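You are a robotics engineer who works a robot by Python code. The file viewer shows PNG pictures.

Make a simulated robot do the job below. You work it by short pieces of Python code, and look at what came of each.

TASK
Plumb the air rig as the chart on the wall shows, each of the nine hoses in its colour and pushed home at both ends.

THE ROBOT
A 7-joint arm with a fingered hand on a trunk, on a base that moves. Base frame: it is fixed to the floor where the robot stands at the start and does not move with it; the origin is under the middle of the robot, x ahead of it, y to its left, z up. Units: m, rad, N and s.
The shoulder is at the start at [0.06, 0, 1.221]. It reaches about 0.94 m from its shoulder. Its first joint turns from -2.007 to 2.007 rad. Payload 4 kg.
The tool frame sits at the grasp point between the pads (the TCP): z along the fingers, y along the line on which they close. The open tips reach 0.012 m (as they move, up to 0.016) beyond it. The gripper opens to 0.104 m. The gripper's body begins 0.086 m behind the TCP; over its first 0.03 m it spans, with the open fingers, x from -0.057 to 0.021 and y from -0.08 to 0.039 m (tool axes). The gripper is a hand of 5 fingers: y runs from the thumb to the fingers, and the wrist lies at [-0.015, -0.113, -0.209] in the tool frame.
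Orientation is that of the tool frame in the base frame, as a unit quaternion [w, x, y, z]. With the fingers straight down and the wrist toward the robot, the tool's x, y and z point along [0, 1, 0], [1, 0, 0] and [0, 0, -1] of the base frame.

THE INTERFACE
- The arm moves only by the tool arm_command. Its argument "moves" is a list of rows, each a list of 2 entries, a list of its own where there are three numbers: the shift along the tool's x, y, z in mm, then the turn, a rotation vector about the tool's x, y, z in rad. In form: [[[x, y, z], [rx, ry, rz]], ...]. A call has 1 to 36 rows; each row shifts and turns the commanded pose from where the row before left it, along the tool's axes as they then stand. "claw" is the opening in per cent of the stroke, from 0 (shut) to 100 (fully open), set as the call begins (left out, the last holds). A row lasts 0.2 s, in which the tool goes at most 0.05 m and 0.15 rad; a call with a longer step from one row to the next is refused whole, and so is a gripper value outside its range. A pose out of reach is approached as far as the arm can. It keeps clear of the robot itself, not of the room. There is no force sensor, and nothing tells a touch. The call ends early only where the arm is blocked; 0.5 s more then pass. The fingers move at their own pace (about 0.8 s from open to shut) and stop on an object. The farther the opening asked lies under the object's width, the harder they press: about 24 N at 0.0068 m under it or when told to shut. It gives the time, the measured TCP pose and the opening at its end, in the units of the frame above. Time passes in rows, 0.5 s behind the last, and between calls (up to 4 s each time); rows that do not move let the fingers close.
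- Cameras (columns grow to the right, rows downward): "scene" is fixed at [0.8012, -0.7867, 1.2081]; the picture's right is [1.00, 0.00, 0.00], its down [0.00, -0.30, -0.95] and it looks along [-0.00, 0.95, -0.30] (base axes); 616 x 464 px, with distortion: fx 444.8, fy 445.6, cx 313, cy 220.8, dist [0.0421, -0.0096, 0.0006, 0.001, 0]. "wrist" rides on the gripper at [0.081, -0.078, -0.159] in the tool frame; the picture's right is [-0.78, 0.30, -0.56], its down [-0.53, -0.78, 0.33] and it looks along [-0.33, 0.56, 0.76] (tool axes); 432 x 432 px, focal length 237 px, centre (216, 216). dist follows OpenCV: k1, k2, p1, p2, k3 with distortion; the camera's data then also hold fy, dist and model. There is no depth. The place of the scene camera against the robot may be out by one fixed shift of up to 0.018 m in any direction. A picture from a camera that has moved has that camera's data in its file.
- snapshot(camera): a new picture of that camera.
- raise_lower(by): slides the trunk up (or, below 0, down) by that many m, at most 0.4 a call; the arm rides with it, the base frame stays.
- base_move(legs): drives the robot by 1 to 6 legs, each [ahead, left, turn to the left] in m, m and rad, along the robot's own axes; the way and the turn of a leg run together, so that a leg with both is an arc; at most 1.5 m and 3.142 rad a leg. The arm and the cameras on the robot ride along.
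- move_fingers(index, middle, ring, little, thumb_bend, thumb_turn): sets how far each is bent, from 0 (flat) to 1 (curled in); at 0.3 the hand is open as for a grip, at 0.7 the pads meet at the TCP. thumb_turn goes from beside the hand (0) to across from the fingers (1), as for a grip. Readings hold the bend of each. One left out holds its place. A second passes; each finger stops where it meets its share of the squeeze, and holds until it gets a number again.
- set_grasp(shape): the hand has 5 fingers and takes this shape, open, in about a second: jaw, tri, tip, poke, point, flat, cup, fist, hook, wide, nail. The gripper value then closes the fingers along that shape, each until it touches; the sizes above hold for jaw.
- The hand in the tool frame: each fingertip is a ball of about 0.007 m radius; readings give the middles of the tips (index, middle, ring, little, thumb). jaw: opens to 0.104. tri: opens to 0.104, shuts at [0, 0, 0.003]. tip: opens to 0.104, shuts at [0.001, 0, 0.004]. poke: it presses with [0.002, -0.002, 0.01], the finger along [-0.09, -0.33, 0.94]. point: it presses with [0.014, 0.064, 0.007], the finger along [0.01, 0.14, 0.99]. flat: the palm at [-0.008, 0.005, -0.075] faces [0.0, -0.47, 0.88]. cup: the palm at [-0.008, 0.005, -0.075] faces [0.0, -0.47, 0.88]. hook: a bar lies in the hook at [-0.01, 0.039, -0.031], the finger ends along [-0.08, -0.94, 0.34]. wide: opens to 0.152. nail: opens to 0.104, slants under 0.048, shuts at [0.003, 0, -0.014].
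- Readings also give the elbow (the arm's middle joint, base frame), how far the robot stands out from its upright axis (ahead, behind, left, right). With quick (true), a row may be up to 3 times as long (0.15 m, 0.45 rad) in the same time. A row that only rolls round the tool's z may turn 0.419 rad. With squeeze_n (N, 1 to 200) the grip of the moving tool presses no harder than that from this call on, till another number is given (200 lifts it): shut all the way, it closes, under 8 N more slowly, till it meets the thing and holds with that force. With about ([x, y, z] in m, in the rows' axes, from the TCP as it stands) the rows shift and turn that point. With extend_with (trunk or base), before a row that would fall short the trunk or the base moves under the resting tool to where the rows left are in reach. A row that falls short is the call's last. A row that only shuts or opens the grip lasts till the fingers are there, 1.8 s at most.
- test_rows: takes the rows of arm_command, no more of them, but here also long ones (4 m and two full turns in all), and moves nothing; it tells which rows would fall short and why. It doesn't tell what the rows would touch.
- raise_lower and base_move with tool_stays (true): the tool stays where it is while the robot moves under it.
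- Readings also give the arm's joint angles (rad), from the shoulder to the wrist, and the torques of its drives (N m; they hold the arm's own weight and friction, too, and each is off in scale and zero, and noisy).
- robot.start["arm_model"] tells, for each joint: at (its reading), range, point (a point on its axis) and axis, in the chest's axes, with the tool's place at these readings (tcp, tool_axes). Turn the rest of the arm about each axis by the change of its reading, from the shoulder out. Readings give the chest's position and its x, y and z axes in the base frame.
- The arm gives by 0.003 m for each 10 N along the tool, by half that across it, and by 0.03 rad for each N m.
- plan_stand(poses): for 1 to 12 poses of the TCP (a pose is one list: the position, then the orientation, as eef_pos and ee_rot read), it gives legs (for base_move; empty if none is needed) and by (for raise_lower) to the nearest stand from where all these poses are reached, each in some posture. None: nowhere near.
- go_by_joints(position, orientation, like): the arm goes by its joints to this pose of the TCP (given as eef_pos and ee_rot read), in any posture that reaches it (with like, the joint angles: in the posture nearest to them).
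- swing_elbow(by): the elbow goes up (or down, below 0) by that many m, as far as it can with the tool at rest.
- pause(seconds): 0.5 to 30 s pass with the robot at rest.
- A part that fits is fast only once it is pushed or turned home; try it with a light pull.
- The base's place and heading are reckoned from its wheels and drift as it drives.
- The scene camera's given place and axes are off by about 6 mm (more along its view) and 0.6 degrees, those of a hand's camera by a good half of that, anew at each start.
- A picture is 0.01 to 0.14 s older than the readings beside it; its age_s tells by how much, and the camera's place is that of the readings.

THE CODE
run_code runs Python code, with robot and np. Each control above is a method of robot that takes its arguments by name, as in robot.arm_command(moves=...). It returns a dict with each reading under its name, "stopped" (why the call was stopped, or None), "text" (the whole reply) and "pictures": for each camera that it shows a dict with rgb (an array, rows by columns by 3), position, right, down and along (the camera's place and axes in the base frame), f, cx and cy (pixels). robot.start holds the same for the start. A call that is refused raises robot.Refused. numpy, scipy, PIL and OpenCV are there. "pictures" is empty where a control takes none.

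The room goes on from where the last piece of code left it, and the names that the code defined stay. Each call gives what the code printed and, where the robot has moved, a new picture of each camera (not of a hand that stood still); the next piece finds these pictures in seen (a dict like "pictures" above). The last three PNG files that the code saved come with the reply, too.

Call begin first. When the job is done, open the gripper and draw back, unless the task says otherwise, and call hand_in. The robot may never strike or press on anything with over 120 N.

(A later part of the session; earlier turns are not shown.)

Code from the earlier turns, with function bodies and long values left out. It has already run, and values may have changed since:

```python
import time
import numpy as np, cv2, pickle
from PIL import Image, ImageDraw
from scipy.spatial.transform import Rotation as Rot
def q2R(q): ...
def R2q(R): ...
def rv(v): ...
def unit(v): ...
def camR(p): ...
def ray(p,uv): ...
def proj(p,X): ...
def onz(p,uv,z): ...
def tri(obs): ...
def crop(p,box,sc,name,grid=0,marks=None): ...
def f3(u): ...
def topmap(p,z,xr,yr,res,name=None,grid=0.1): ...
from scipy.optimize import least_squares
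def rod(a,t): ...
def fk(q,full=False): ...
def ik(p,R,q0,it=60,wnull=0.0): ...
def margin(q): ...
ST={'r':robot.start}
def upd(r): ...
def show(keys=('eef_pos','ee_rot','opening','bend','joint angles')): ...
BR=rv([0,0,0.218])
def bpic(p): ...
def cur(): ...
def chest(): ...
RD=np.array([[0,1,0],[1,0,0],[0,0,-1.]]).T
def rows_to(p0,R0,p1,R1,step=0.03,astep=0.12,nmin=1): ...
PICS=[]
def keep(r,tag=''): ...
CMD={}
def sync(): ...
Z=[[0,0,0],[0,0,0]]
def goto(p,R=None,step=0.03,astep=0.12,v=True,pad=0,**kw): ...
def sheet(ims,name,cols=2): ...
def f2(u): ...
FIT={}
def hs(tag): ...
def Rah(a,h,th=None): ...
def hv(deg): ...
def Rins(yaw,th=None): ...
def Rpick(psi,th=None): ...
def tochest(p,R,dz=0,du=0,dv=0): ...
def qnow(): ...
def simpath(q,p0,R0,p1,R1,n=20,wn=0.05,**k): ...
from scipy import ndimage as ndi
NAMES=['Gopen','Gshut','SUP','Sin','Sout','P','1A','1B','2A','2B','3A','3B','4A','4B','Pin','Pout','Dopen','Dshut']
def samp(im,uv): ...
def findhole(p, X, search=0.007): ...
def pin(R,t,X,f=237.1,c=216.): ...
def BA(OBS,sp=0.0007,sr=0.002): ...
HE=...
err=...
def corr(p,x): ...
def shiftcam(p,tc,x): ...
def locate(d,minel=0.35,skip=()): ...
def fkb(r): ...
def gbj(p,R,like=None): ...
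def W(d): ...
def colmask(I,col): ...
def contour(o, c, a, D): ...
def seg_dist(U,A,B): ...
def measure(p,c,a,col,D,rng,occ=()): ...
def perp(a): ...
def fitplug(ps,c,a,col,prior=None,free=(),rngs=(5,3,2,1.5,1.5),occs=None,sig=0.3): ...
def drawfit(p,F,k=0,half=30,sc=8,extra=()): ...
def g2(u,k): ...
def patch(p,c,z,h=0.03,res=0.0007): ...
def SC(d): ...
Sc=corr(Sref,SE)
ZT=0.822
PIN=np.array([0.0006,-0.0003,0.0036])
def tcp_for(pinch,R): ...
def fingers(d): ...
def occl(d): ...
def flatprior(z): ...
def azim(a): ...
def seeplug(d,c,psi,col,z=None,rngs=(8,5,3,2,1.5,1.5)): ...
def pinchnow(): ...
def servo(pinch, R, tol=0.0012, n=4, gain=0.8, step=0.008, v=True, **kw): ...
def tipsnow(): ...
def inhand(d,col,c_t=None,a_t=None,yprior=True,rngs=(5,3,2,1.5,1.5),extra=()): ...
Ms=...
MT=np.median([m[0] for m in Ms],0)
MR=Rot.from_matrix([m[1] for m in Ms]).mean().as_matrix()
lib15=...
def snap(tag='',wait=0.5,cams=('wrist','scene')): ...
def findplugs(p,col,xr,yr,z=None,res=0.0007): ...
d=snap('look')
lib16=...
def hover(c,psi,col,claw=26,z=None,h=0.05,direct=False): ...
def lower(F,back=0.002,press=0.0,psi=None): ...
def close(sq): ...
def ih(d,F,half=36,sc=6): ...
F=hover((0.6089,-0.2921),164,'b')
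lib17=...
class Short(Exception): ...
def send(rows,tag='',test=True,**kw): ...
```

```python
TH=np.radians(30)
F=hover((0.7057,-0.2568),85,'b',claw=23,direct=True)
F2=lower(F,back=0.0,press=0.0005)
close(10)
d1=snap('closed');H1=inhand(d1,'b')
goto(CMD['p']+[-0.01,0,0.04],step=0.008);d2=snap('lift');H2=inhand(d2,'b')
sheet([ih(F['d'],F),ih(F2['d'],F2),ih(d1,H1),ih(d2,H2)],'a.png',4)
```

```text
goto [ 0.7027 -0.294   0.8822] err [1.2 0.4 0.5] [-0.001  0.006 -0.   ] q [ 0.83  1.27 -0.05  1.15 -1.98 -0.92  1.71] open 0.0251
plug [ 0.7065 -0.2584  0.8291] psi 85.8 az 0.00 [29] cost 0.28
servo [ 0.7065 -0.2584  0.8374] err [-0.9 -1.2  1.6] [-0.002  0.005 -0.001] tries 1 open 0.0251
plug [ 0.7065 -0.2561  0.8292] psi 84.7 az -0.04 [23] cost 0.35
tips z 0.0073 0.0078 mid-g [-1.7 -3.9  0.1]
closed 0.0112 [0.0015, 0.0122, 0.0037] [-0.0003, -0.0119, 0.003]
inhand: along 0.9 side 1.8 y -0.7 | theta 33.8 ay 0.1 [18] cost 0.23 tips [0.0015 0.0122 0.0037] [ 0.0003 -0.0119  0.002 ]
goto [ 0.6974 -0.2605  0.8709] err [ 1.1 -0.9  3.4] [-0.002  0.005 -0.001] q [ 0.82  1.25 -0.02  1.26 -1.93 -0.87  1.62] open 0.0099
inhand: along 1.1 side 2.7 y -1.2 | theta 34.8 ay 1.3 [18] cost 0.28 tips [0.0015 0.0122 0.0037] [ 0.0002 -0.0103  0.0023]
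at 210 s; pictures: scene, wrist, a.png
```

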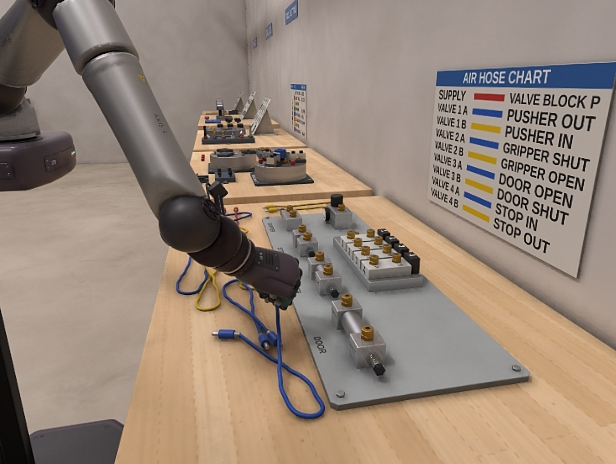

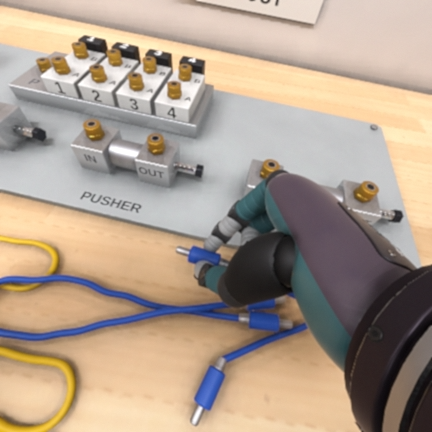

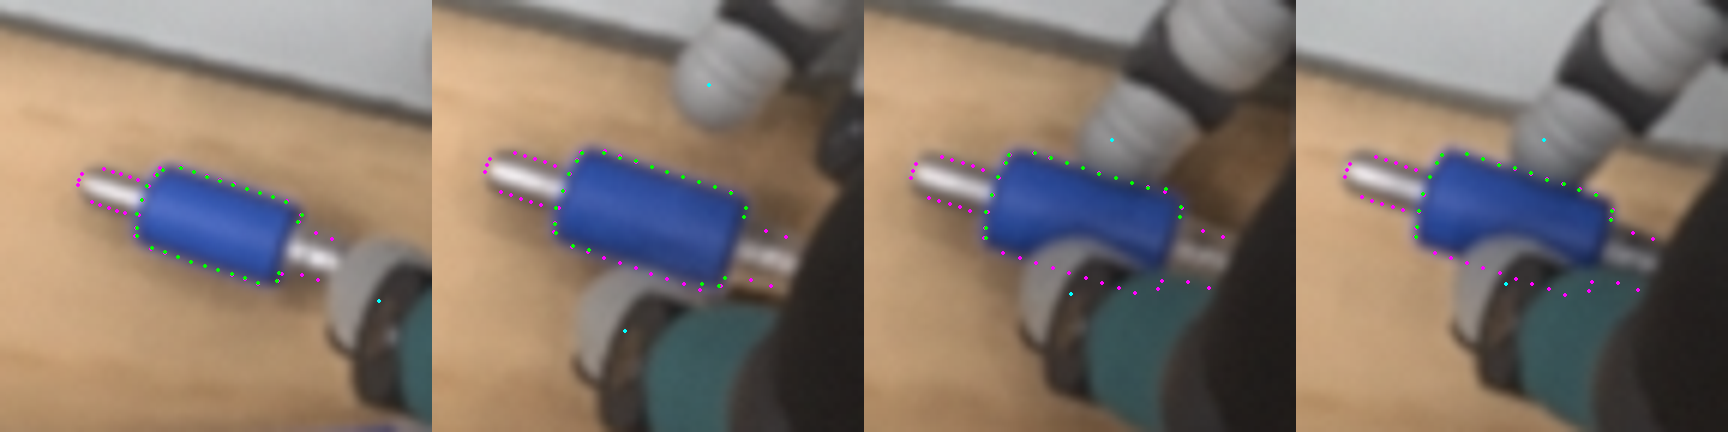

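```python
R0=CMD['R'].copy();pp=np.array([0.68,-0.27,0.885]);ims=[];ims2=[];H=H2
for ang in [0,15,30,45,60,75,90]:
    R=R0@rv([0,-np.radians(ang),0]);goto(tcp_for(pp,R),R,step=0.01,astep=0.06,v=False)
    d=snap('pitch');print(ang,end=' ');H=inhand(d,'b',H['ct'],H['at']);ims.append(ih(d,H));ims2.append(crop(d['scene'],(170,230,370,440),2,None))
    if ST['r']['opening']<0.002: break
sheet(ims,'a.png',4);sheet(ims2,'b.png',4)
```

```text
0 inhand: along 0.4 side 2.0 y -0.8 | theta 32.9 ay 1.3 [18] cost 0.27 tips [0.0015 0.0122 0.0037] [ 0.0012 -0.0122  0.0029]
15 inhand: along 0.1 side 2.1 y -1.0 | theta 33.3 ay 1.8 [18] cost 0.21 tips [0.0015 0.0122 0.0037] [ 0.0015 -0.0113  0.0038]
30 inhand: along 0.1 side 2.0 y -1.2 | theta 31.7 ay 2.9 [18] cost 0.21 tips [0.0015 0.0122 0.0037] [ 0.0015 -0.0113  0.0038]
45 inhand: along 0.2 side 2.0 y -1.3 | theta 29.8 ay 3.3 [18] cost 0.30 tips [0.0015 0.0122 0.0037] [ 0.0015 -0.0113  0.0038]
60 inhand: along 1.6 side 2.4 y -1.2 | theta 9.3 ay -3.2 [16] cost 0.63 tips [0.0012 0.011  0.0047] [ 0.0002 -0.0115  0.0029]
75 inhand: along 0.3 side 0.0 y -0.0 | theta 9.3 ay -0.0 [0] cost 0.00 tips [0.0044 0.0048 0.0053] [-0.0005 -0.004   0.0028]
at 224 s; pictures: scene, wrist, a.png, b.png
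```

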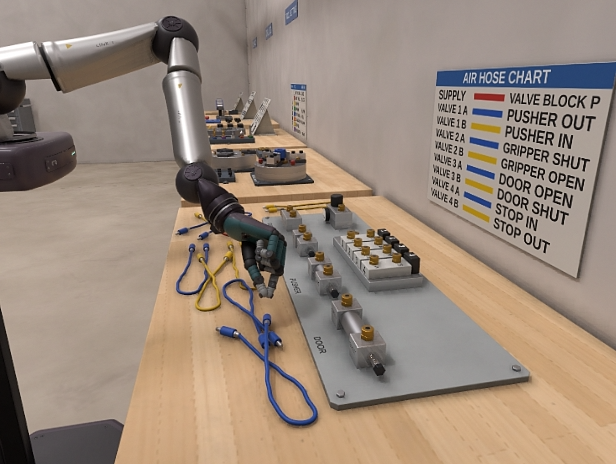

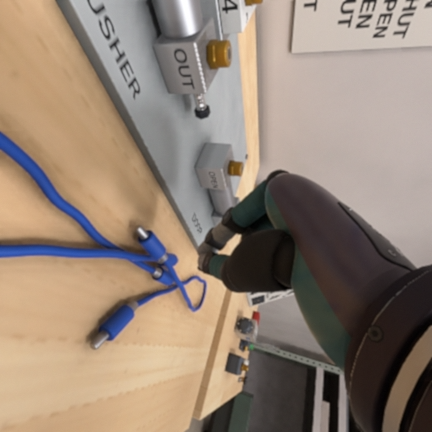

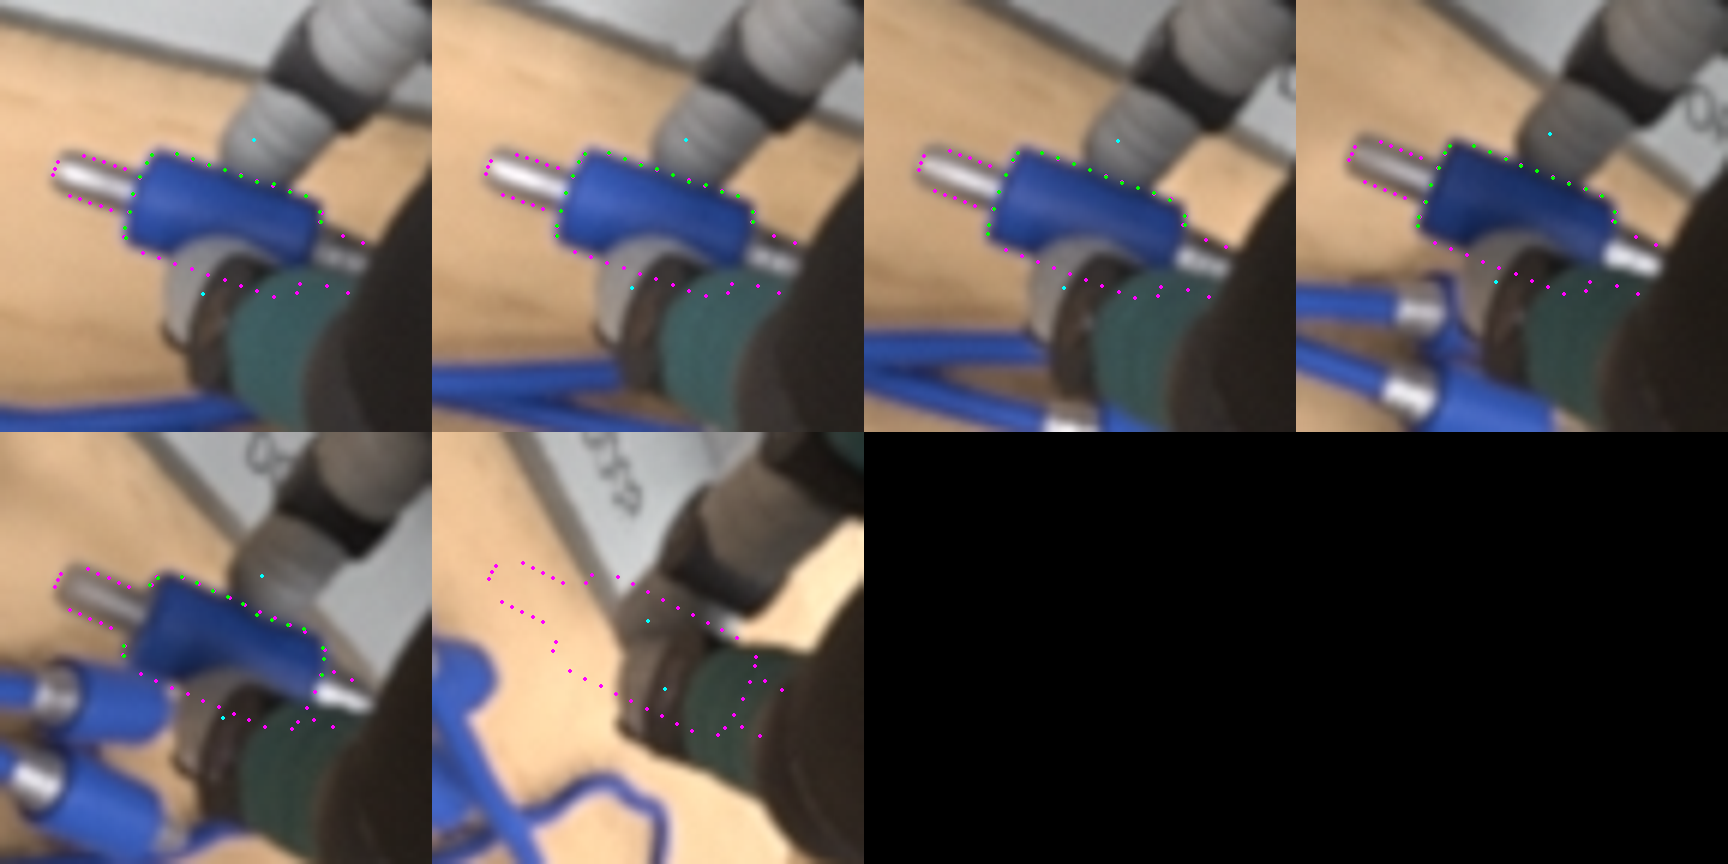

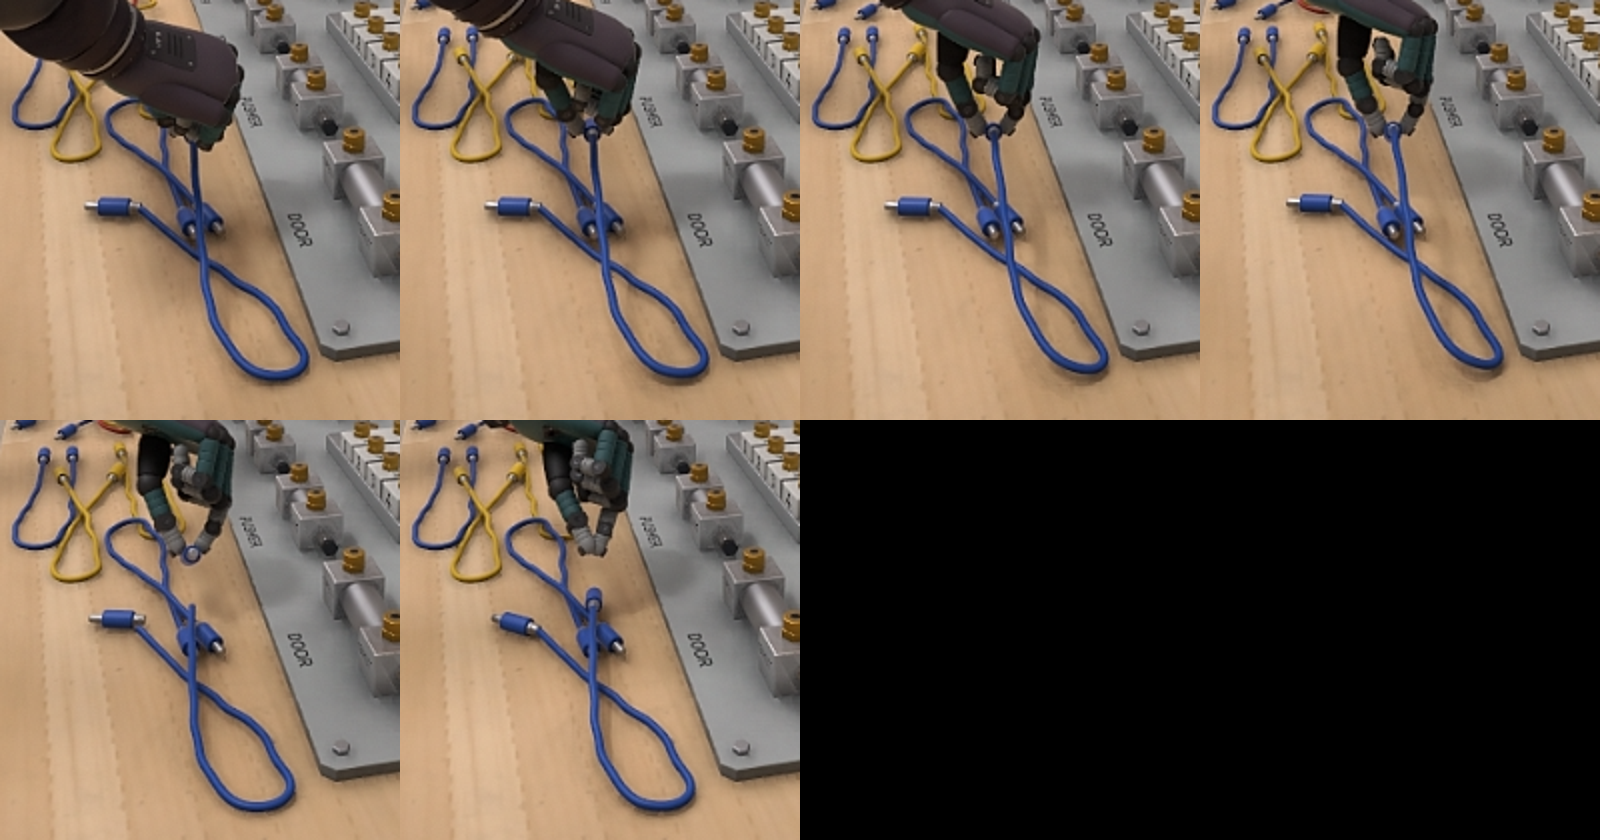

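```python
goto([0.62,-0.32,1.0],RD,claw=26)
upd(robot.set_grasp(shape='tip'));send([Z]*4,claw=14)
FP={}
for b in [0,0.15,0.3,0.5,0.6,0.65,0.7,0.75,0.8,0.85,0.9,1.0]:
    r=upd(robot.move_fingers(middle=b,ring=b,little=b));FP[b]=np.array(r['fingertips'])
    print(b,r['bend'],(FP[b]*1000).round(0).tolist())
```

```text
goto [ 0.62 -0.32  1.  ] err [-0.3 -0.5 -0.4] [0.    0.    0.003] q [ 0.79  0.76 -0.14  1.68 -1.93 -0.62  1.27] open 0.0278
0 [0.63, 0.84, 0.87, 0.89, 0.64, 1.0] [[1.0, 15.0, 4.0], [-10.0, 0.0, -34.0], [-26.0, -5.0, -42.0], [-38.0, -7.0, -51.0], [1.0, -15.0, 3.0]]
0.15 [0.63, 0.75, 0.79, 0.8, 0.65, 1.0] [[1.0, 15.0, 4.0], [-10.0, 12.0, -18.0], [-26.0, 5.0, -28.0], [-39.0, 0.0, -38.0], [1.0, -15.0, 3.0]]
0.3 [0.63, 0.6, 0.71, 0.73, 0.64, 1.0] [[1.0, 15.0, 4.0], [-11.0, 28.0, -8.0], [-27.0, 18.0, -16.0], [-39.0, 12.0, -29.0], [1.0, -15.0, 3.0]]
0.5 [0.63, 0.59, 0.66, 0.72, 0.64, 1.0] [[-0.0, 14.0, 4.0], [-10.0, 26.0, -2.0], [-28.0, 20.0, -9.0], [-39.0, 11.0, -24.0], [1.0, -15.0, 3.0]]
0.6 [0.64, 0.61, 0.68, 0.72, 0.65, 1.0] [[1.0, 14.0, 4.0], [-11.0, 19.0, 3.0], [-27.0, 15.0, -5.0], [-40.0, 10.0, -20.0], [1.0, -15.0, 3.0]]
0.65 [0.65, 0.63, 0.66, 0.71, 0.65, 1.0] [[1.0, 13.0, 4.0], [-11.0, 15.0, 5.0], [-27.0, 14.0, -1.0], [-40.0, 10.0, -16.0], [1.0, -15.0, 3.0]]
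0.7 [0.65, 0.69, 0.7, 0.72, 0.65, 1.0] [[1.0, 13.0, 4.0], [-12.0, 8.0, 4.0], [-27.0, 8.0, 0.0], [-42.0, 6.0, -15.0], [1.0, -15.0, 3.0]]
0.75 [0.64, 0.74, 0.74, 0.75, 0.65, 1.0] [[2.0, 14.0, 3.0], [-11.0, -2.0, -4.0], [-27.0, -2.0, -9.0], [-38.0, -0.0, -19.0], [1.0, -15.0, 3.0]]
0.8 [0.63, 0.79, 0.79, 0.8, 0.65, 1.0] [[2.0, 14.0, 3.0], [-11.0, -8.0, -13.0], [-25.0, -11.0, -19.0], [-34.0, -8.0, -27.0], [1.0, -15.0, 3.0]]
0.85 [0.64, 0.82, 0.83, 0.84, 0.64, 1.0] [[2.0, 14.0, 3.0], [-11.0, -12.0, -21.0], [-24.0, -17.0, -27.0], [-33.0, -13.0, -37.0], [-0.0, -16.0, 3.0]]
0.9 [0.64, 0.86, 0.88, 0.89, 0.64, 1.0] [[2.0, 14.0, 3.0], [-8.0, -15.0, -29.0], [-24.0, -18.0, -37.0], [-34.0, -16.0, -46.0], [1.0, -16.0, 3.0]]
1.0 [0.63, 0.93, 0.94, 0.95, 0.64, 1.0] [[2.0, 14.0, 3.0], [-9.0, -17.0, -44.0], [-23.0, -20.0, -51.0], [-33.0, -16.0, -58.0], [-0.0, -15.0, 3.0]]
at 247 s; pictures: scene, wrist
```

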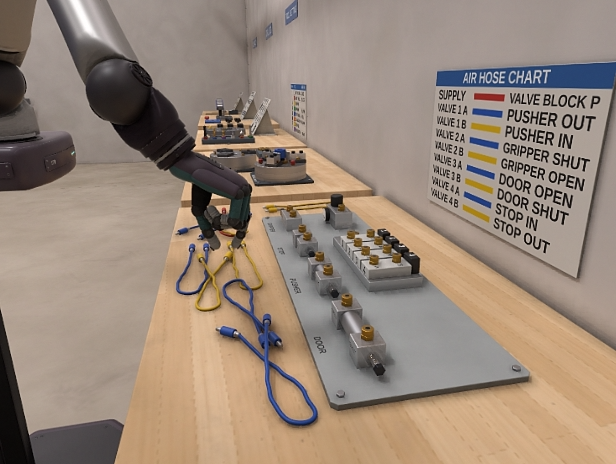

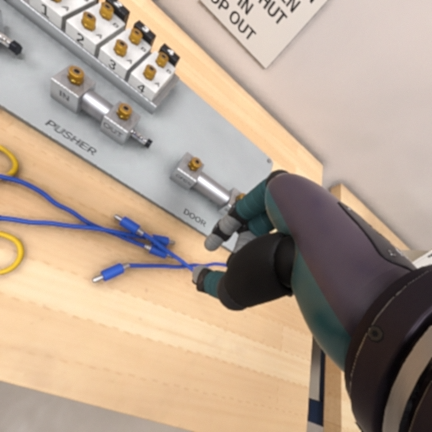

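```python
ps=[d for d in PICS if d['tag']=='pitch'];ims=[]
for d in ps:
    p=SC(d);u=proj(p,d['tool'][0]);ims.append(crop(p,(u[0]-25,u[1]-28,u[0]+25,u[1]+32),12,None,marks=[tuple(proj(p,t)) for t in fingers(d)]))
    print(d['r']['bend'],d['r']['opening'],d['scene']['age_s'],d['wrist']['age_s'],d['r']['t'])
sheet(ims,'a.png',3)
```

```text
[0.65, 1.0, 1.0, 1.0, 0.66, 1.0] 0.01 0.079 0.09 211.8
[0.66, 1.0, 1.0, 1.0, 0.66, 1.0] 0.01 0.105 0.082 213.9
[0.66, 1.0, 1.0, 1.0, 0.66, 1.0] 0.01 0.077 0.088 215.9
[0.66, 1.0, 1.0, 1.0, 0.66, 1.0] 0.0099 0.109 0.087 218.2
[0.67, 1.0, 1.0, 1.0, 0.66, 1.0] 0.0109 0.101 0.082 220.9
[0.69, 1.0, 1.0, 1.0, 0.7, 1.0] 0.0001 0.1 0.078 223.8
at 247 s; pictures: a.png
```

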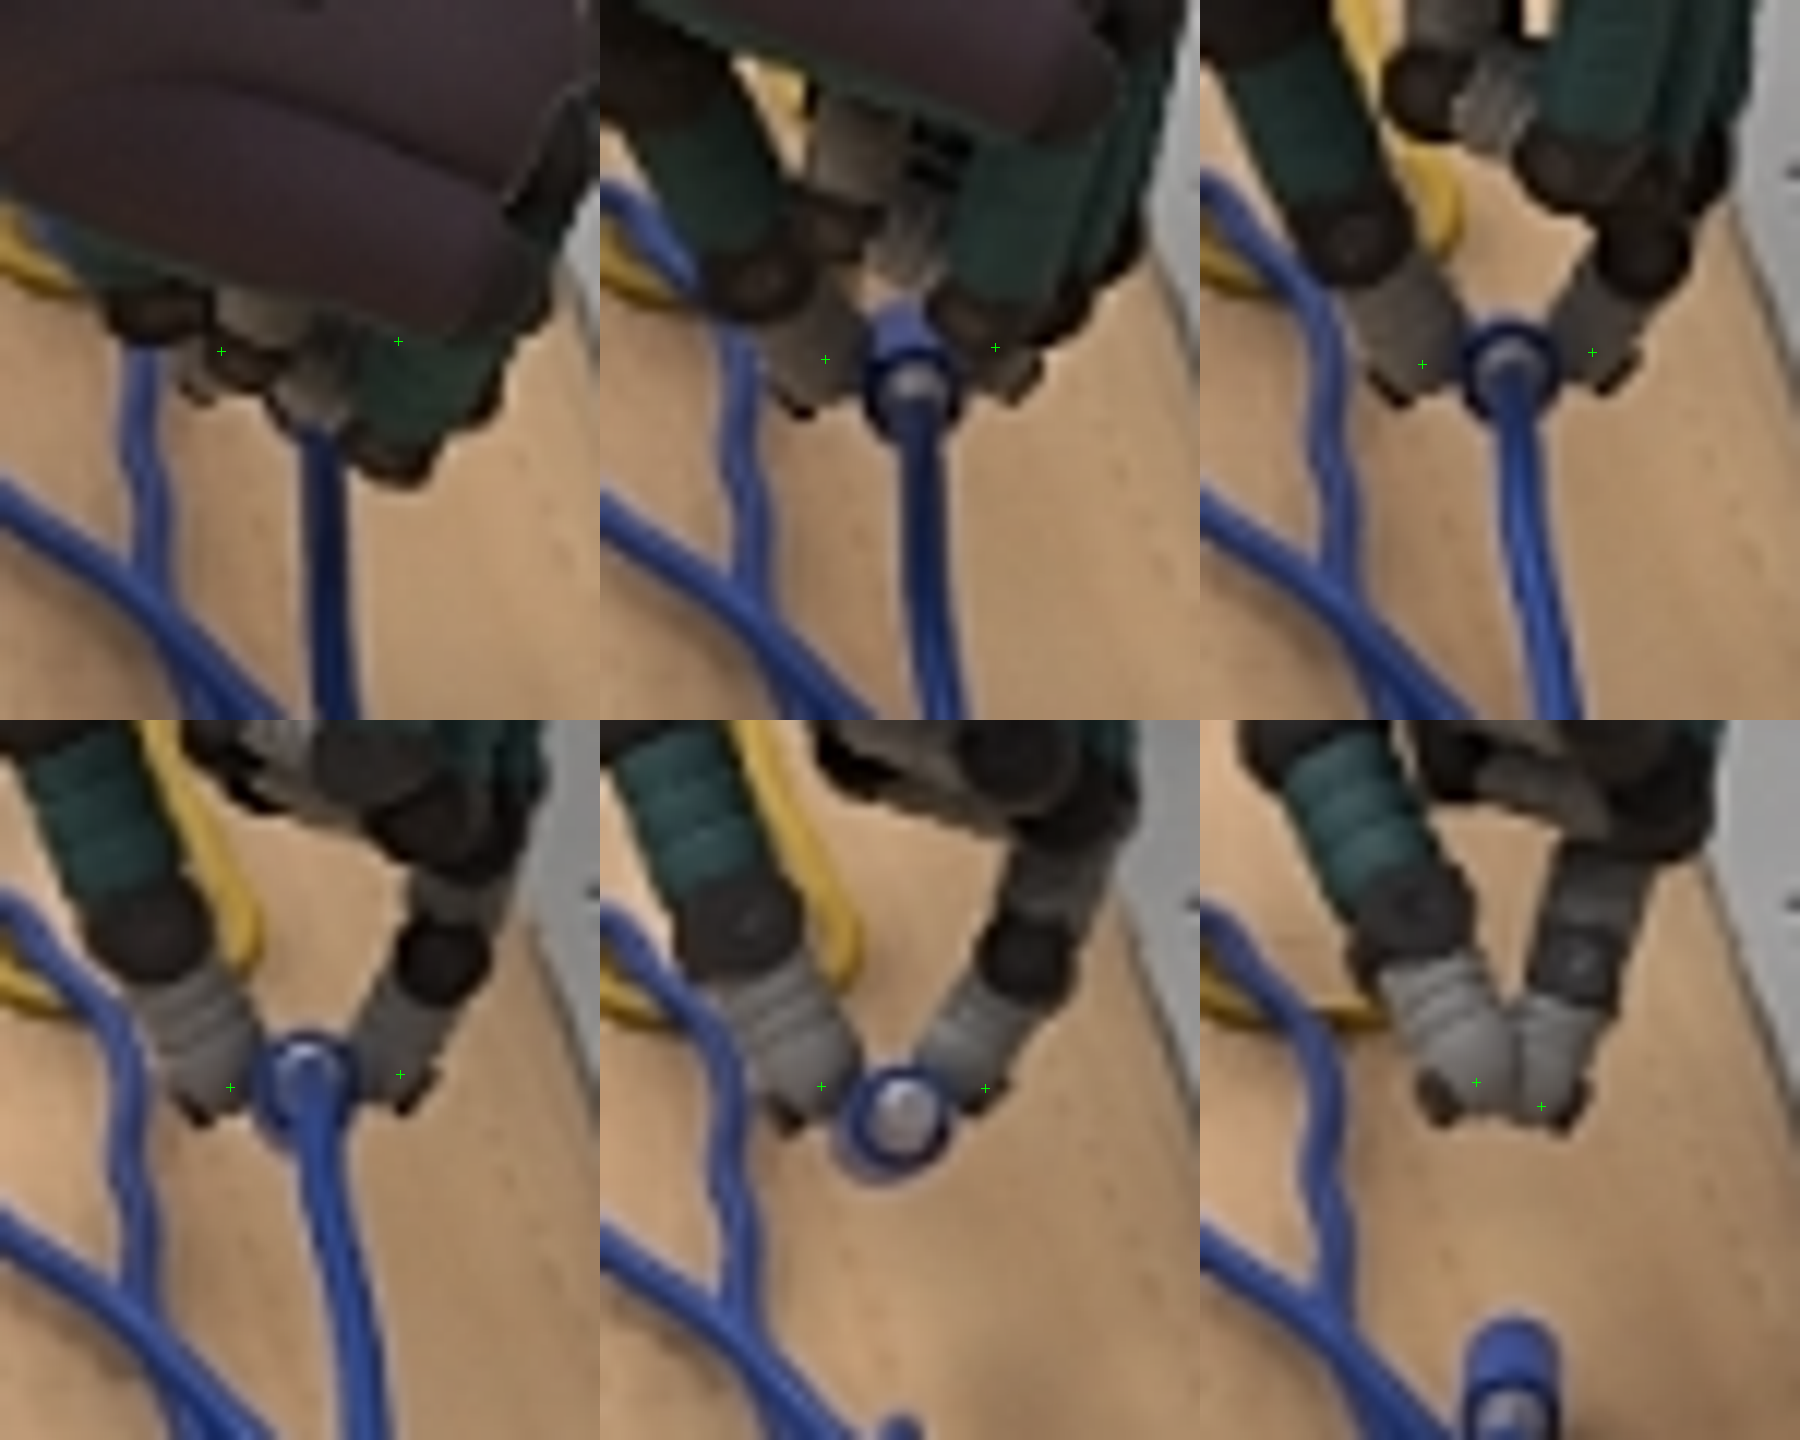

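```python
upd(robot.set_grasp(shape='tip'));send([Z]*6,claw=26)
goto([0.66,-0.40,0.96],RD);d=snap('look');show(('bend','fingertips'))
for o in findplugs(W(d),'b',(0.48,0.8),(-0.55,-0.1)): print(o)
topmap(W(d),ZT+0.0074,(0.48,0.9),(-0.6,-0.1),0.0006,'a.png',grid=0.05)
```

```text
goto [ 0.66 -0.4   0.96] err [-0.5  1.3 -0. ] [-0.001  0.002  0.005] q [ 0.82  1.01 -0.19  1.31 -2.   -0.72  1.4 ] open 0.0277
{'bend': [0.59, 0.93, 0.95, 0.96, 0.59, 1.0], 'fingertips': [[0.0008, 0.0209, 0.0046], [-0.0091, -0.004, -0.0474], [-0.0248, -0.0075, -0.0548], [-0.0359, -0.0083, -0.0615], [0.0003, -0.0205, 0.0033]]}
(array([ 0.6762, -0.3189,  0.8294]), np.float64(33.150515888863666), 800)
(array([ 0.6806, -0.2637,  0.8294]), np.float64(83.64475239183665), 345)
(array([ 0.6644, -0.2707,  0.8294]), np.float64(-77.99825203862345), 183)
(array([ 0.613 , -0.2795,  0.8294]), np.float64(141.00453615866266), 329)
at 252 s; pictures: scene, wrist, a.png
```

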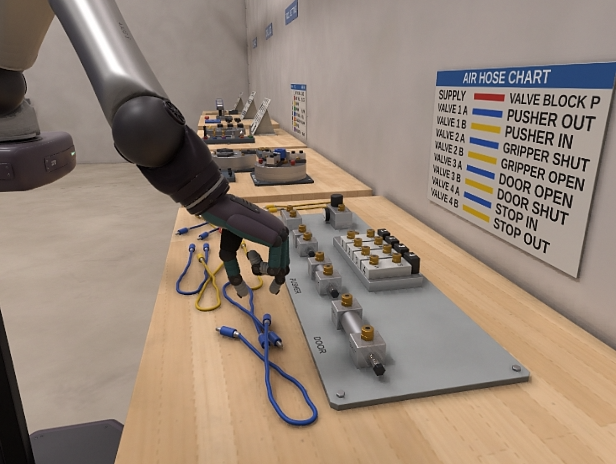

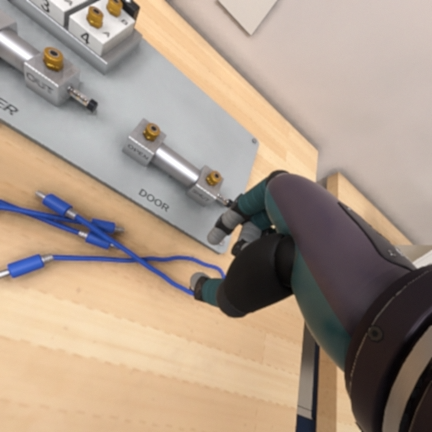

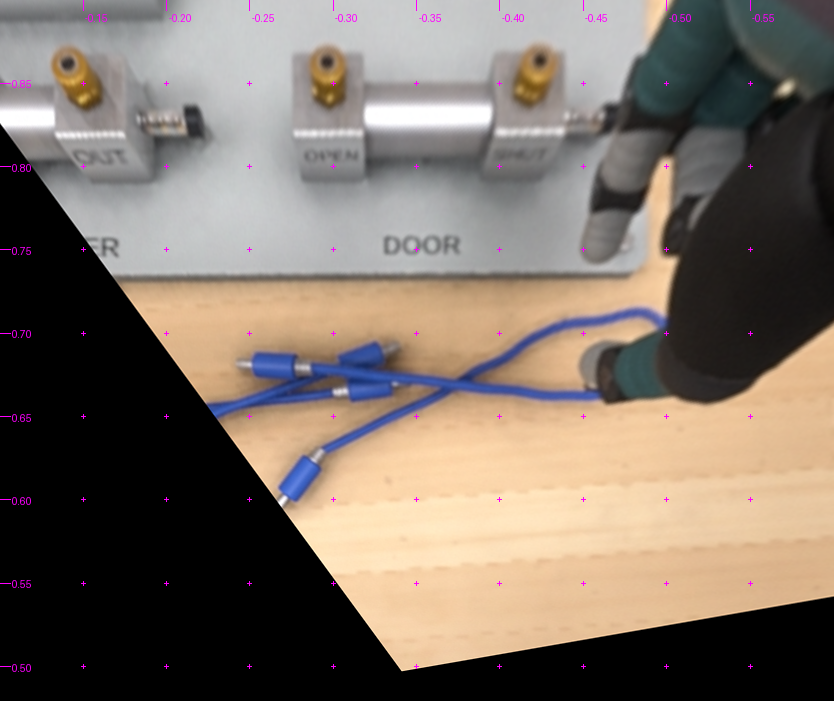

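```python
for uv in [(30,432),(0,308),(75,135),(75,172),(0,188)]:
    o,dd=ray(Sc,uv);print(uv,[(o+dd*(v-o[1])/dd[1]).round(3) for v in(-0.05,0.033,0.12)])
q0=qnow();p0,R0=cur()
for du,dv,dz in [(0,0,0),(0,0,0.1),(0,0,-0.1),(0.1,0,0),(0.1,-0.15,0),(0.1,-0.15,0.1)]:
    for psi in [141,170]:
        q,e=ik(*tochest(p0,R0,dz,du,dv),q0)
        q,e,m=simpath(q,p0,R0,np.array([0.613,-0.28,0.83]),Rpick(psi),du=du,dv=dv,dz=dz);print(du,dv,dz,psi,q.round(2),round(e,4),round(m,2))
R=Rpick(141)
print(robot.test_rows(moves=rows_to(CMD['p'],CMD['R'],tcp_for([0.64,-0.30,0.88],R),R))['text'])
```

```text
(30, 432) [array([ 0.191, -0.05 ,  0.514]), array([0.151, 0.033, 0.447]), array([0.109, 0.12 , 0.378])]
(0, 308) [array([ 0.188, -0.05 ,  0.806]), array([0.148, 0.033, 0.767]), array([0.106, 0.12 , 0.726])]
(75, 135) [array([ 0.369, -0.05 ,  1.131]), array([0.346, 0.033, 1.122]), array([0.321, 0.12 , 1.113])]
(75, 172) [array([ 0.359, -0.05 ,  1.064]), array([0.334, 0.033, 1.049]), array([0.309, 0.12 , 1.033])]
(0, 188) [array([ 0.233, -0.05 ,  1.04 ]), array([0.197, 0.033, 1.023]), array([0.159, 0.12 , 1.005])]
0 0 0 141 [ 0.65  1.65 -0.64  0.63 -1.95 -1.71  1.26] 0.0 0.3
0 0 0 170 [ 0.64  1.81 -0.85  0.21 -1.97 -1.95  1.11] 0.0 0.05
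0 0 0.1 141 [ 0.87  2.05 -0.83  0.03 -1.76 -1.7   1.52] 0.0448 0.0
0 0 0.1 170 [ 0.99  2.15 -1.1   0.03 -1.74 -1.92  1.51] 0.2525 0.0
0 0 -0.1 141 [ 0.62  1.4  -0.58  0.84 -2.07 -1.75  1.26] 0.0 0.25
0 0 -0.1 170 [ 0.54  1.53 -0.71  0.57 -2.18 -1.98  1.  ] 0.0 0.03
0.1 0 0 141 [ 0.66  1.51 -0.62  1.04 -2.05 -1.62  0.96] 0.0 0.38
0.1 0 0 170 [ 0.51  1.6  -0.78  0.91 -2.17 -1.75  0.69] 0.0 0.25
0.1 -0.15 0 141 [ 0.42  1.33 -0.48  1.55 -1.99 -1.35  0.84] 0.0 0.66
0.1 -0.15 0 170 [ 0.2   1.42 -0.64  1.4  -2.13 -1.51  0.66] 0.0 0.5
0.1 -0.15 0.1 141 [ 0.46  1.59 -0.45  1.33 -1.91 -1.3   0.83] 0.0 0.71
0.1 -0.15 0.1 170 [ 0.24  1.68 -0.62  1.18 -2.02 -1.46  0.68] 0.0 0.54
every row is in reach
fingertips at the last pose, as now bent (base frame): [[0.699, -0.136, 0.879], [0.718, -0.173, 0.919], [0.732, -0.184, 0.918], [0.743, -0.19, 0.919], [0.681, -0.174, 0.88]]
at 252 s; pictures: scene, wrist
```

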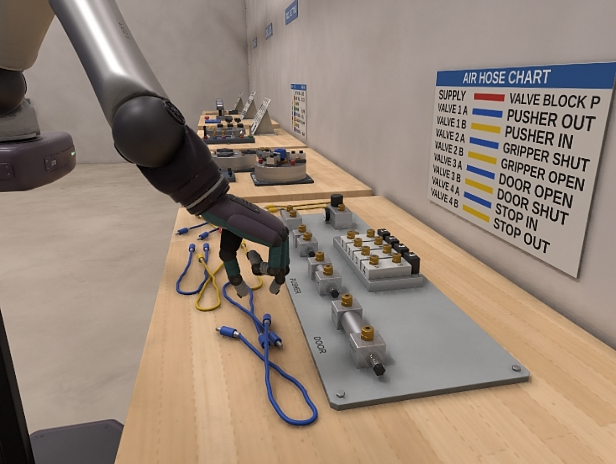

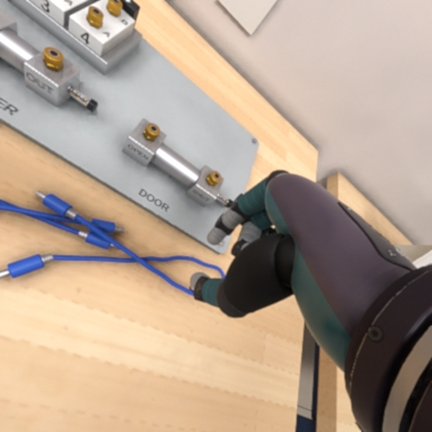

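```python
REF=[]
for i,d in enumerate(PICS):
    if d['tag'] in('cal','survey','hoses','look') and 'wrist' in d:
        x,n,p=locate(d)
        if n>=4 or (d['tag']=='cal' and n>=2): REF.append(p)
print(len(REF))
G0=np.median([d['wrist']['rgb'] for d in PICS if d['tag']=='cal'],0)
hm=np.zeros((432,432),np.uint8)
cv2.fillPoly(hm,[np.array([(432,432),(338,432),(338,365),(290,305),(235,325),(165,352),(165,300),(185,262),(198,225),(210,190),(275,162),(330,185),(432,255)])],1)
HM=hm.astype(bool)
def ortho(p,o,e1,e2,g1,g2):
    A,B=np.meshgrid(g1,g2,indexing='ij');P=o+A[...,None]*e1+B[...,None]*e2
    uv=proj(p,P.reshape(-1,3)).reshape(A.shape+(2,));dep=(P-p['position'])@p['along']
    ok=(dep>0.02)&(uv>1).all(-1)&(uv<430).all(-1);ii=np.clip(uv.round().astype(int),0,431);ok&=~HM[ii[...,1],ii[...,0]]
    return samp(p['rgb'],uv)[...,1],ok
def hp(I): return ndi.gaussian_filter(I,1)-ndi.gaussian_filter(I,6)
def sweep(c,e1,e2,h1,h2,res,ds):
    n=np.cross(e1,e2);out=[]
    for t in ds:
        L=[]
        for p in REF:
            I,ok=ortho(p,np.array(c)+n*t,e1,e2,np.arange(-h1,h1,res),np.arange(-h2,h2,res))
            if ok.all(): I=hp(I);L.append(I/np.linalg.norm(I))
        out.append((np.linalg.norm(np.mean(L,0)),len(L)))
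    k=np.argmax([o[0] for o in out]);return np.array(c)+n*ds[k],out[k]
EU,EV,EZ=np.eye(3)
for c in [(0.752,0.26,0.83),(0.752,0.06,0.83),(0.753,-0.135,0.83),(0.754,-0.35,0.83)]:
    print(sweep(c,EU,EV,0.012,0.03,0.0006,np.arange(-0.006,0.006,0.0005)))
for c in [(1.2,0.1,1.0),(1.2,-0.1,1.0),(1.2,0.1,1.1),(1.2,-0.1,1.1)]:
    print(sweep(c,EV,EZ,0.04,0.03,0.0012,np.arange(-0.02,0.025,0.001)))
```

```text
27
(array([0.752 , 0.26  , 0.8315]), (np.float32(0.93681073), 6))
(array([0.752, 0.06 , 0.832]), (np.float32(0.9770892), 7))
(array([ 0.753 , -0.135 ,  0.8325]), (np.float32(0.9390565), 7))
(array([ 0.754, -0.35 ,  0.832]), (np.float32(0.9279887), 6))
(array([1.202, 0.1  , 1.   ]), (np.float32(0.98658967), 9))
(array([ 1.203, -0.1  ,  1.   ]), (np.float32(0.9854349), 10))
(array([1.2, 0.1, 1.1]), (np.float32(0.9972232), 2))
(array([ 1.203, -0.1  ,  1.1  ]), (np.float32(0.9933523), 4))
at 252 s; pictures: none, as the robot has not moved
```

```python
def build(o,e1,e2,g1,g2):
    num=0;den=0
    for p in REF:
        I,ok=ortho(p,o,e1,e2,g1,g2);A,B=np.meshgrid(g1,g2,indexing='ij');P=o+A[...,None]*e1+B[...,None]*e2
        r=P-p['position'];dist=np.linalg.norm(r,axis=-1);w=(np.abs(r@np.cross(e1,e2))/dist/((r@p['along'])**3/dist).clip(1e-4))**2*ok
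        w=w*ndi.gaussian_filter(ndi.binary_erosion(ok,iterations=8,border_value=1).astype(float),4)
        m=ndi.gaussian_filter(I*ok,25)/(ndi.gaussian_filter(ok*1.,25)+1e-6)
        num=num+w*I/(m+1);den=den+w
    return (num/(den+1e-9)).astype(np.float32),den>0
RES_P=0.0006;RES_C=0.001
PL=dict(o=np.array([0,0,0.832]),e1=EU,e2=EV,g1=np.arange(0.72,1.04,RES_P),g2=np.arange(-0.5,0.38,RES_P),res=RES_P)
e1=unit([-0.0075,1,0]);CH=dict(o=np.array([1.2022,0,0]),e1=e1,e2=EZ,g1=np.arange(-0.36,0.32,RES_C),g2=np.arange(0.88,1.3,RES_C),res=RES_C)
for Q in(PL,CH): Q['I'],Q['ok']=build(Q['o'],Q['e1'],Q['e2'],Q['g1'],Q['g2'])
sheet([Image.fromarray((PL['I'][::-1,::-1]*150).clip(0,255).astype(np.uint8)),Image.fromarray((CH['I'].T[::-1,::-1]*150).clip(0,255).astype(np.uint8))],'a.png',1)
```

```text
at 252 s; pictures: a.png
```

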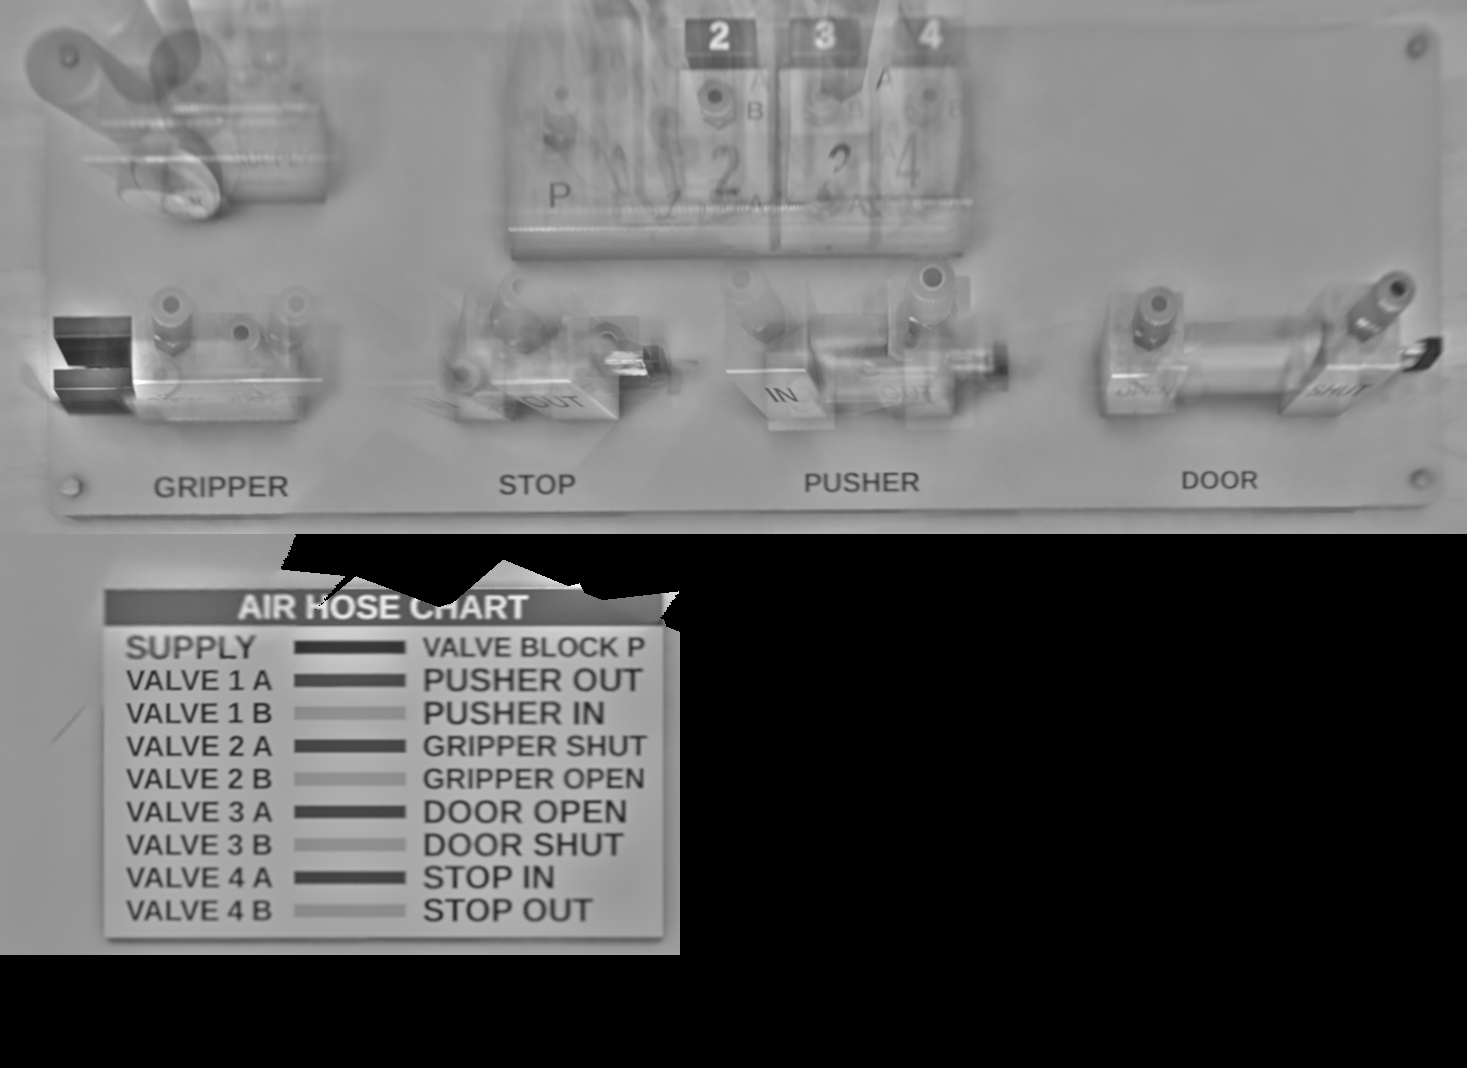

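```python
LM=[]
def addlm(Q,a,b,h1,h2):
    i=int(round((a-Q['g1'][0])/Q['res']));j=int(round((b-Q['g2'][0])/Q['res']));m=int(h1/Q['res']);n=int(h2/Q['res'])
    T=Q['I'][i-m:i+m+1,j-n:j+n+1]
    LM.append(dict(X=Q['o']+Q['g1'][i]*Q['e1']+Q['g2'][j]*Q['e2'],e1=Q['e1'],e2=Q['e2'],res=Q['res'],m=m,n=n,T=T.copy()))
for px,py in [(186,487),(255,487),(537,485),(833,483),(892,482),(1220,480)]:
    addlm(PL,1.04-py*RES_P,0.38-px*RES_P,0.012,0.026)
for px in [165,245,455,535,600]:
    for py in [663,729,795,861,900]:
        addlm(CH,0.32-px*RES_C,1.3-(py-534)*RES_C,0.04,0.032)
lib18=r'''
def matchlm(p,L,search):
    X=L['X'];r=X-p['position'];dep=np.dot(r,p['along'])
    if dep<0.04 or abs(np.dot(unit(r),np.cross(L['e1'],L['e2'])))<0.25: return None
    u=proj(p,X)
    if not((u>5).all() and (u<427).all()): return None
    s_=int(search/L['res']);g1=np.arange(-L['m']-s_,L['m']+s_+1)*L['res'];g2=np.arange(-L['n']-s_,L['n']+s_+1)*L['res']
    I,ok=ortho(p,X,L['e1'],L['e2'],g1,g2)
    if not ok[s_:-s_,s_:-s_].all(): return None
    b=max(0.6,0.6*dep/p['f']/L['res'])
    f=lambda A,bb:(ndi.gaussian_filter(A,bb)-ndi.gaussian_filter(A,8)).astype(np.float32)
    C=cv2.matchTemplate(f(I,0.8),f(L['T'],b),cv2.TM_CCOEFF_NORMED);i,j=np.unravel_index(C.argmax(),C.shape)
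    if min(i,j)==0 or max(i,j)==2*s_ or C[i,j]<0.75: return None
    di=0.5*(C[i-1,j]-C[i+1,j])/(C[i-1,j]-2*C[i,j]+C[i+1,j]);dj=0.5*(C[i,j-1]-C[i,j+1])/(C[i,j-1]-2*C[i,j]+C[i,j+1])
    return proj(p,X+L['res']*((i+di-s_)*L['e1']+(j+dj-s_)*L['e2']))
USED=set()
def marks_of(p,search):
    o=[]
    for L in LM:
        u=matchlm(p,L,search*(2 if L['res']>0.0008 else 1))
        if u is not None: o.append((L['X'],u,0.3))
    for n in NAMES:
        if n in USED: continue
        h=findhole(p,FIT[n],search)
        if h and h[1]>0.75 and h[2]>0.35 and abs(unit(FIT[n]-p['position'])[2])>0.35: o.append((FIT[n],h[0],0.2))
    return o
def locate(d,search=0.004,sr=(0.0012,0.0012,0.0012),sp=(0.0008,0.0008,0.0008)):
    p0=corr(d['wrist'],HE);tc=d['tool'][0];x=np.zeros(6);p=p0
    for s_ in([search,0.004] if search>0.004 else [search]):
        o=marks_of(p,s_)
        if not o: return x,0,p
        X=np.array([a[0] for a in o]);U=np.array([a[1] for a in o]);S=np.array([a[2] for a in o])[:,None]
        def f(x):
            e=(proj(shiftcam(p0,tc,x),X)-U).reshape(-1,2)/S;n=np.linalg.norm(e,axis=1,keepdims=True)+1e-9
            return np.r_[(e*np.sqrt(4*np.log1p(n**2/4))/n).ravel(),x[:3]/sr,x[3:]/sp]
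        x=least_squares(f,x,x_scale=0.001).x;p=shiftcam(p0,tc,x)
    d['res']=np.linalg.norm((proj(p,X)-U).reshape(-1,2),axis=1)
    return x,len(o),p
FR={'t':np.zeros(3)}
def bpic(p):
    q=dict(p)
    for k in('position','right','down','along'): q[k]=BR.T@np.array(p[k],float)
    q['position']=q['position']+FR['t'];return q
def cur():
    r=ST['r'];return BR.T@np.array(r['eef_pos'],float)+FR['t'],BR.T@q2R(r['ee_rot'])
def chest():
    r=ST['r'];return BR.T@np.array(r['chest position'])+FR['t'],BR.T@np.array(r['chest axes']).T
def SC(d):
    q=dict(Sc);q['rgb']=d['scene']['rgb'];return q
def gbj(p,R,like=None):
    k={} if like is None else {'like':[float(a) for a in like]}
    r=upd(robot.go_by_joints(position=(BR@(np.array(p)-FR['t'])).tolist(),orientation=R2q(BR@R),**k))
    CMD['p'],CMD['R']=np.array(p,float),R
    e=err(CMD['p'],R);print('gbj',np.array(p),'err',e[0].round(1),e[1].round(3),'q',np.round(r['joint angles'],2))
    if r.get('stopped') or np.linalg.norm(e[0])>8: sync()
def reloc(search=0.012,apply=True):
    global BR
    d=snap('reloc');x,n,p=locate(d,search,sr=(0.0012,0.0012,0.02),sp=(0.02,0.02,0.001))
    print('reloc',(x*1000).round(1),n,'res',np.median(d['res']).round(2) if n else None)
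    if apply and n>=4:
        tc=d['tool'][0];Q=rv([0,0,x[2]]);t=np.array([x[3],x[4],0]);f=lambda P:tc+Q@(P-tc)+t
        FR['t']=f(FR['t']);BR=BR@Q.T;CMD['p']=f(CMD['p']);CMD['R']=Q@CMD['R']
    return d
def stand(u,v,yaw=0,**kw):
    c,CR=chest();h=np.arctan2(CR[1,0],CR[0,0]);dl=rv([0,0,-h])@np.array([u-c[0],v-c[1],0]);legs=[[float(dl[0]),float(dl[1]),0.]]
    if abs(np.radians(yaw)-h)>0.03: legs.append([0,0,float(np.radians(yaw)-h)])
    upd(robot.base_move(legs=legs,**kw));upd(robot.pause(seconds=0.5));sync();print('stand',chest()[0],'tool',cur()[0])
def trunk(z,**kw):
    upd(robot.raise_lower(by=float(z-chest()[0][2]),**kw));upd(robot.pause(seconds=0.5));sync();print('trunk',chest()[0],'tool',cur()[0])
'''
open('lib18.py','w').write(lib18); exec(lib18)
t0=time.time()
for i,d in enumerate(PICS):
    if d['tag'] in('cal','hover','up','look','pitch') and i%2==0:
        x,n,p=locate(d);print(i,d['tag'],(x*1000).round(1),n,np.median(d.get('res',[0])).round(2),np.max(d.get('res',[0])).round(2))
print(time.time()-t0)
```

```text
12 cal [-0.1 -0.1 -0.1  0.5  0.4  0.6] 2 0.13 0.14
14 cal [ 0.3 -0.7 -0.3  0.2 -0.2  0.6] 10 0.07 0.11
16 cal [-0.2 -0.8  0.1 -0.2 -0.3  0.1] 9 0.07 0.63
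18 cal [ 0.5 -0.3  2.  -0.3  0.4  0.6] 19 0.07 0.15
20 cal [ 0.4 -0.4 -0.1 -0.1  0.1 -0.4] 17 0.12 0.56
22 cal [ 0.3 -0.4 -0.1 -0.1 -0.2  0.7] 12 0.14 0.31
24 cal [ 0.3  1.5 -0.1 -0.7  0.1  0.4] 16 0.08 0.17
26 cal [-0.2 -0.8  0.9  0.1 -0.1 -0.5] 7 0.09 0.22
28 cal [ 1.   0.1 -0.1  1.5  0.  -0.4] 28 0.06 0.42
66 hover [ 1.8 -0.3  0.4 -0.5  1.8  0.6] 6 0.1 0.36
72 up [-0.3 -0.5 -0.2  1.  -0.4  0.5] 13 0.05 0.12
74 hover [0. 0. 0. 0. 0. 0.] 0 0.0 0
80 pitch [ 0.5 -0.2 -0.6 -0.1  0.4 -0.7] 11 0.17 0.52
82 pitch [ 0.4 -0.5  0.5 -1.   0.7  0. ] 5 0.09 0.23
84 pitch [-0.   0.1  0.2 -0.1  0.8 -0.6] 1 0.08 0.08
0.9790444374084473
at 252 s; pictures: none, as the robot has not moved
```

```python
goto([0.58,-0.05,1.03],RD)
stand(0.255,-0.12)
reloc();reloc()
TH=np.radians(33)
F=hover((0.613,-0.2795),141,'b',claw=26)
sheet([ih(F['d'],F,45,8)],'a.png')
```

```text
goto [ 0.58 -0.05  1.03] err [-1.5  1.   1. ] [-0.003  0.     0.003] q [ 0.41  0.32  0.06  2.35 -0.95 -0.24  0.63] open 0.0277
stand [ 0.2553 -0.1221  1.2199] tool [ 0.6796 -0.2001  1.0305]
reloc [ 0.3 -0.3  0.5 -0.6  0.9  0.8] 20 res 0.07
reloc [ 0.3 -0.3 -0.  -0.  -0.   0.8] 20 res 0.08
goto [ 0.6423 -0.3028  0.8821] err [ 1.6 -2.7 -0.4] [ 0.002 -0.004 -0.003] q [ 0.79  1.18  0.02  1.44 -2.52 -1.22  1.24] open 0.0277
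plug [ 0.6149 -0.2786  0.8291] psi 142.4 az 0.01 [29] cost 0.25
at 265 s; pictures: scene, wrist, a.png
```

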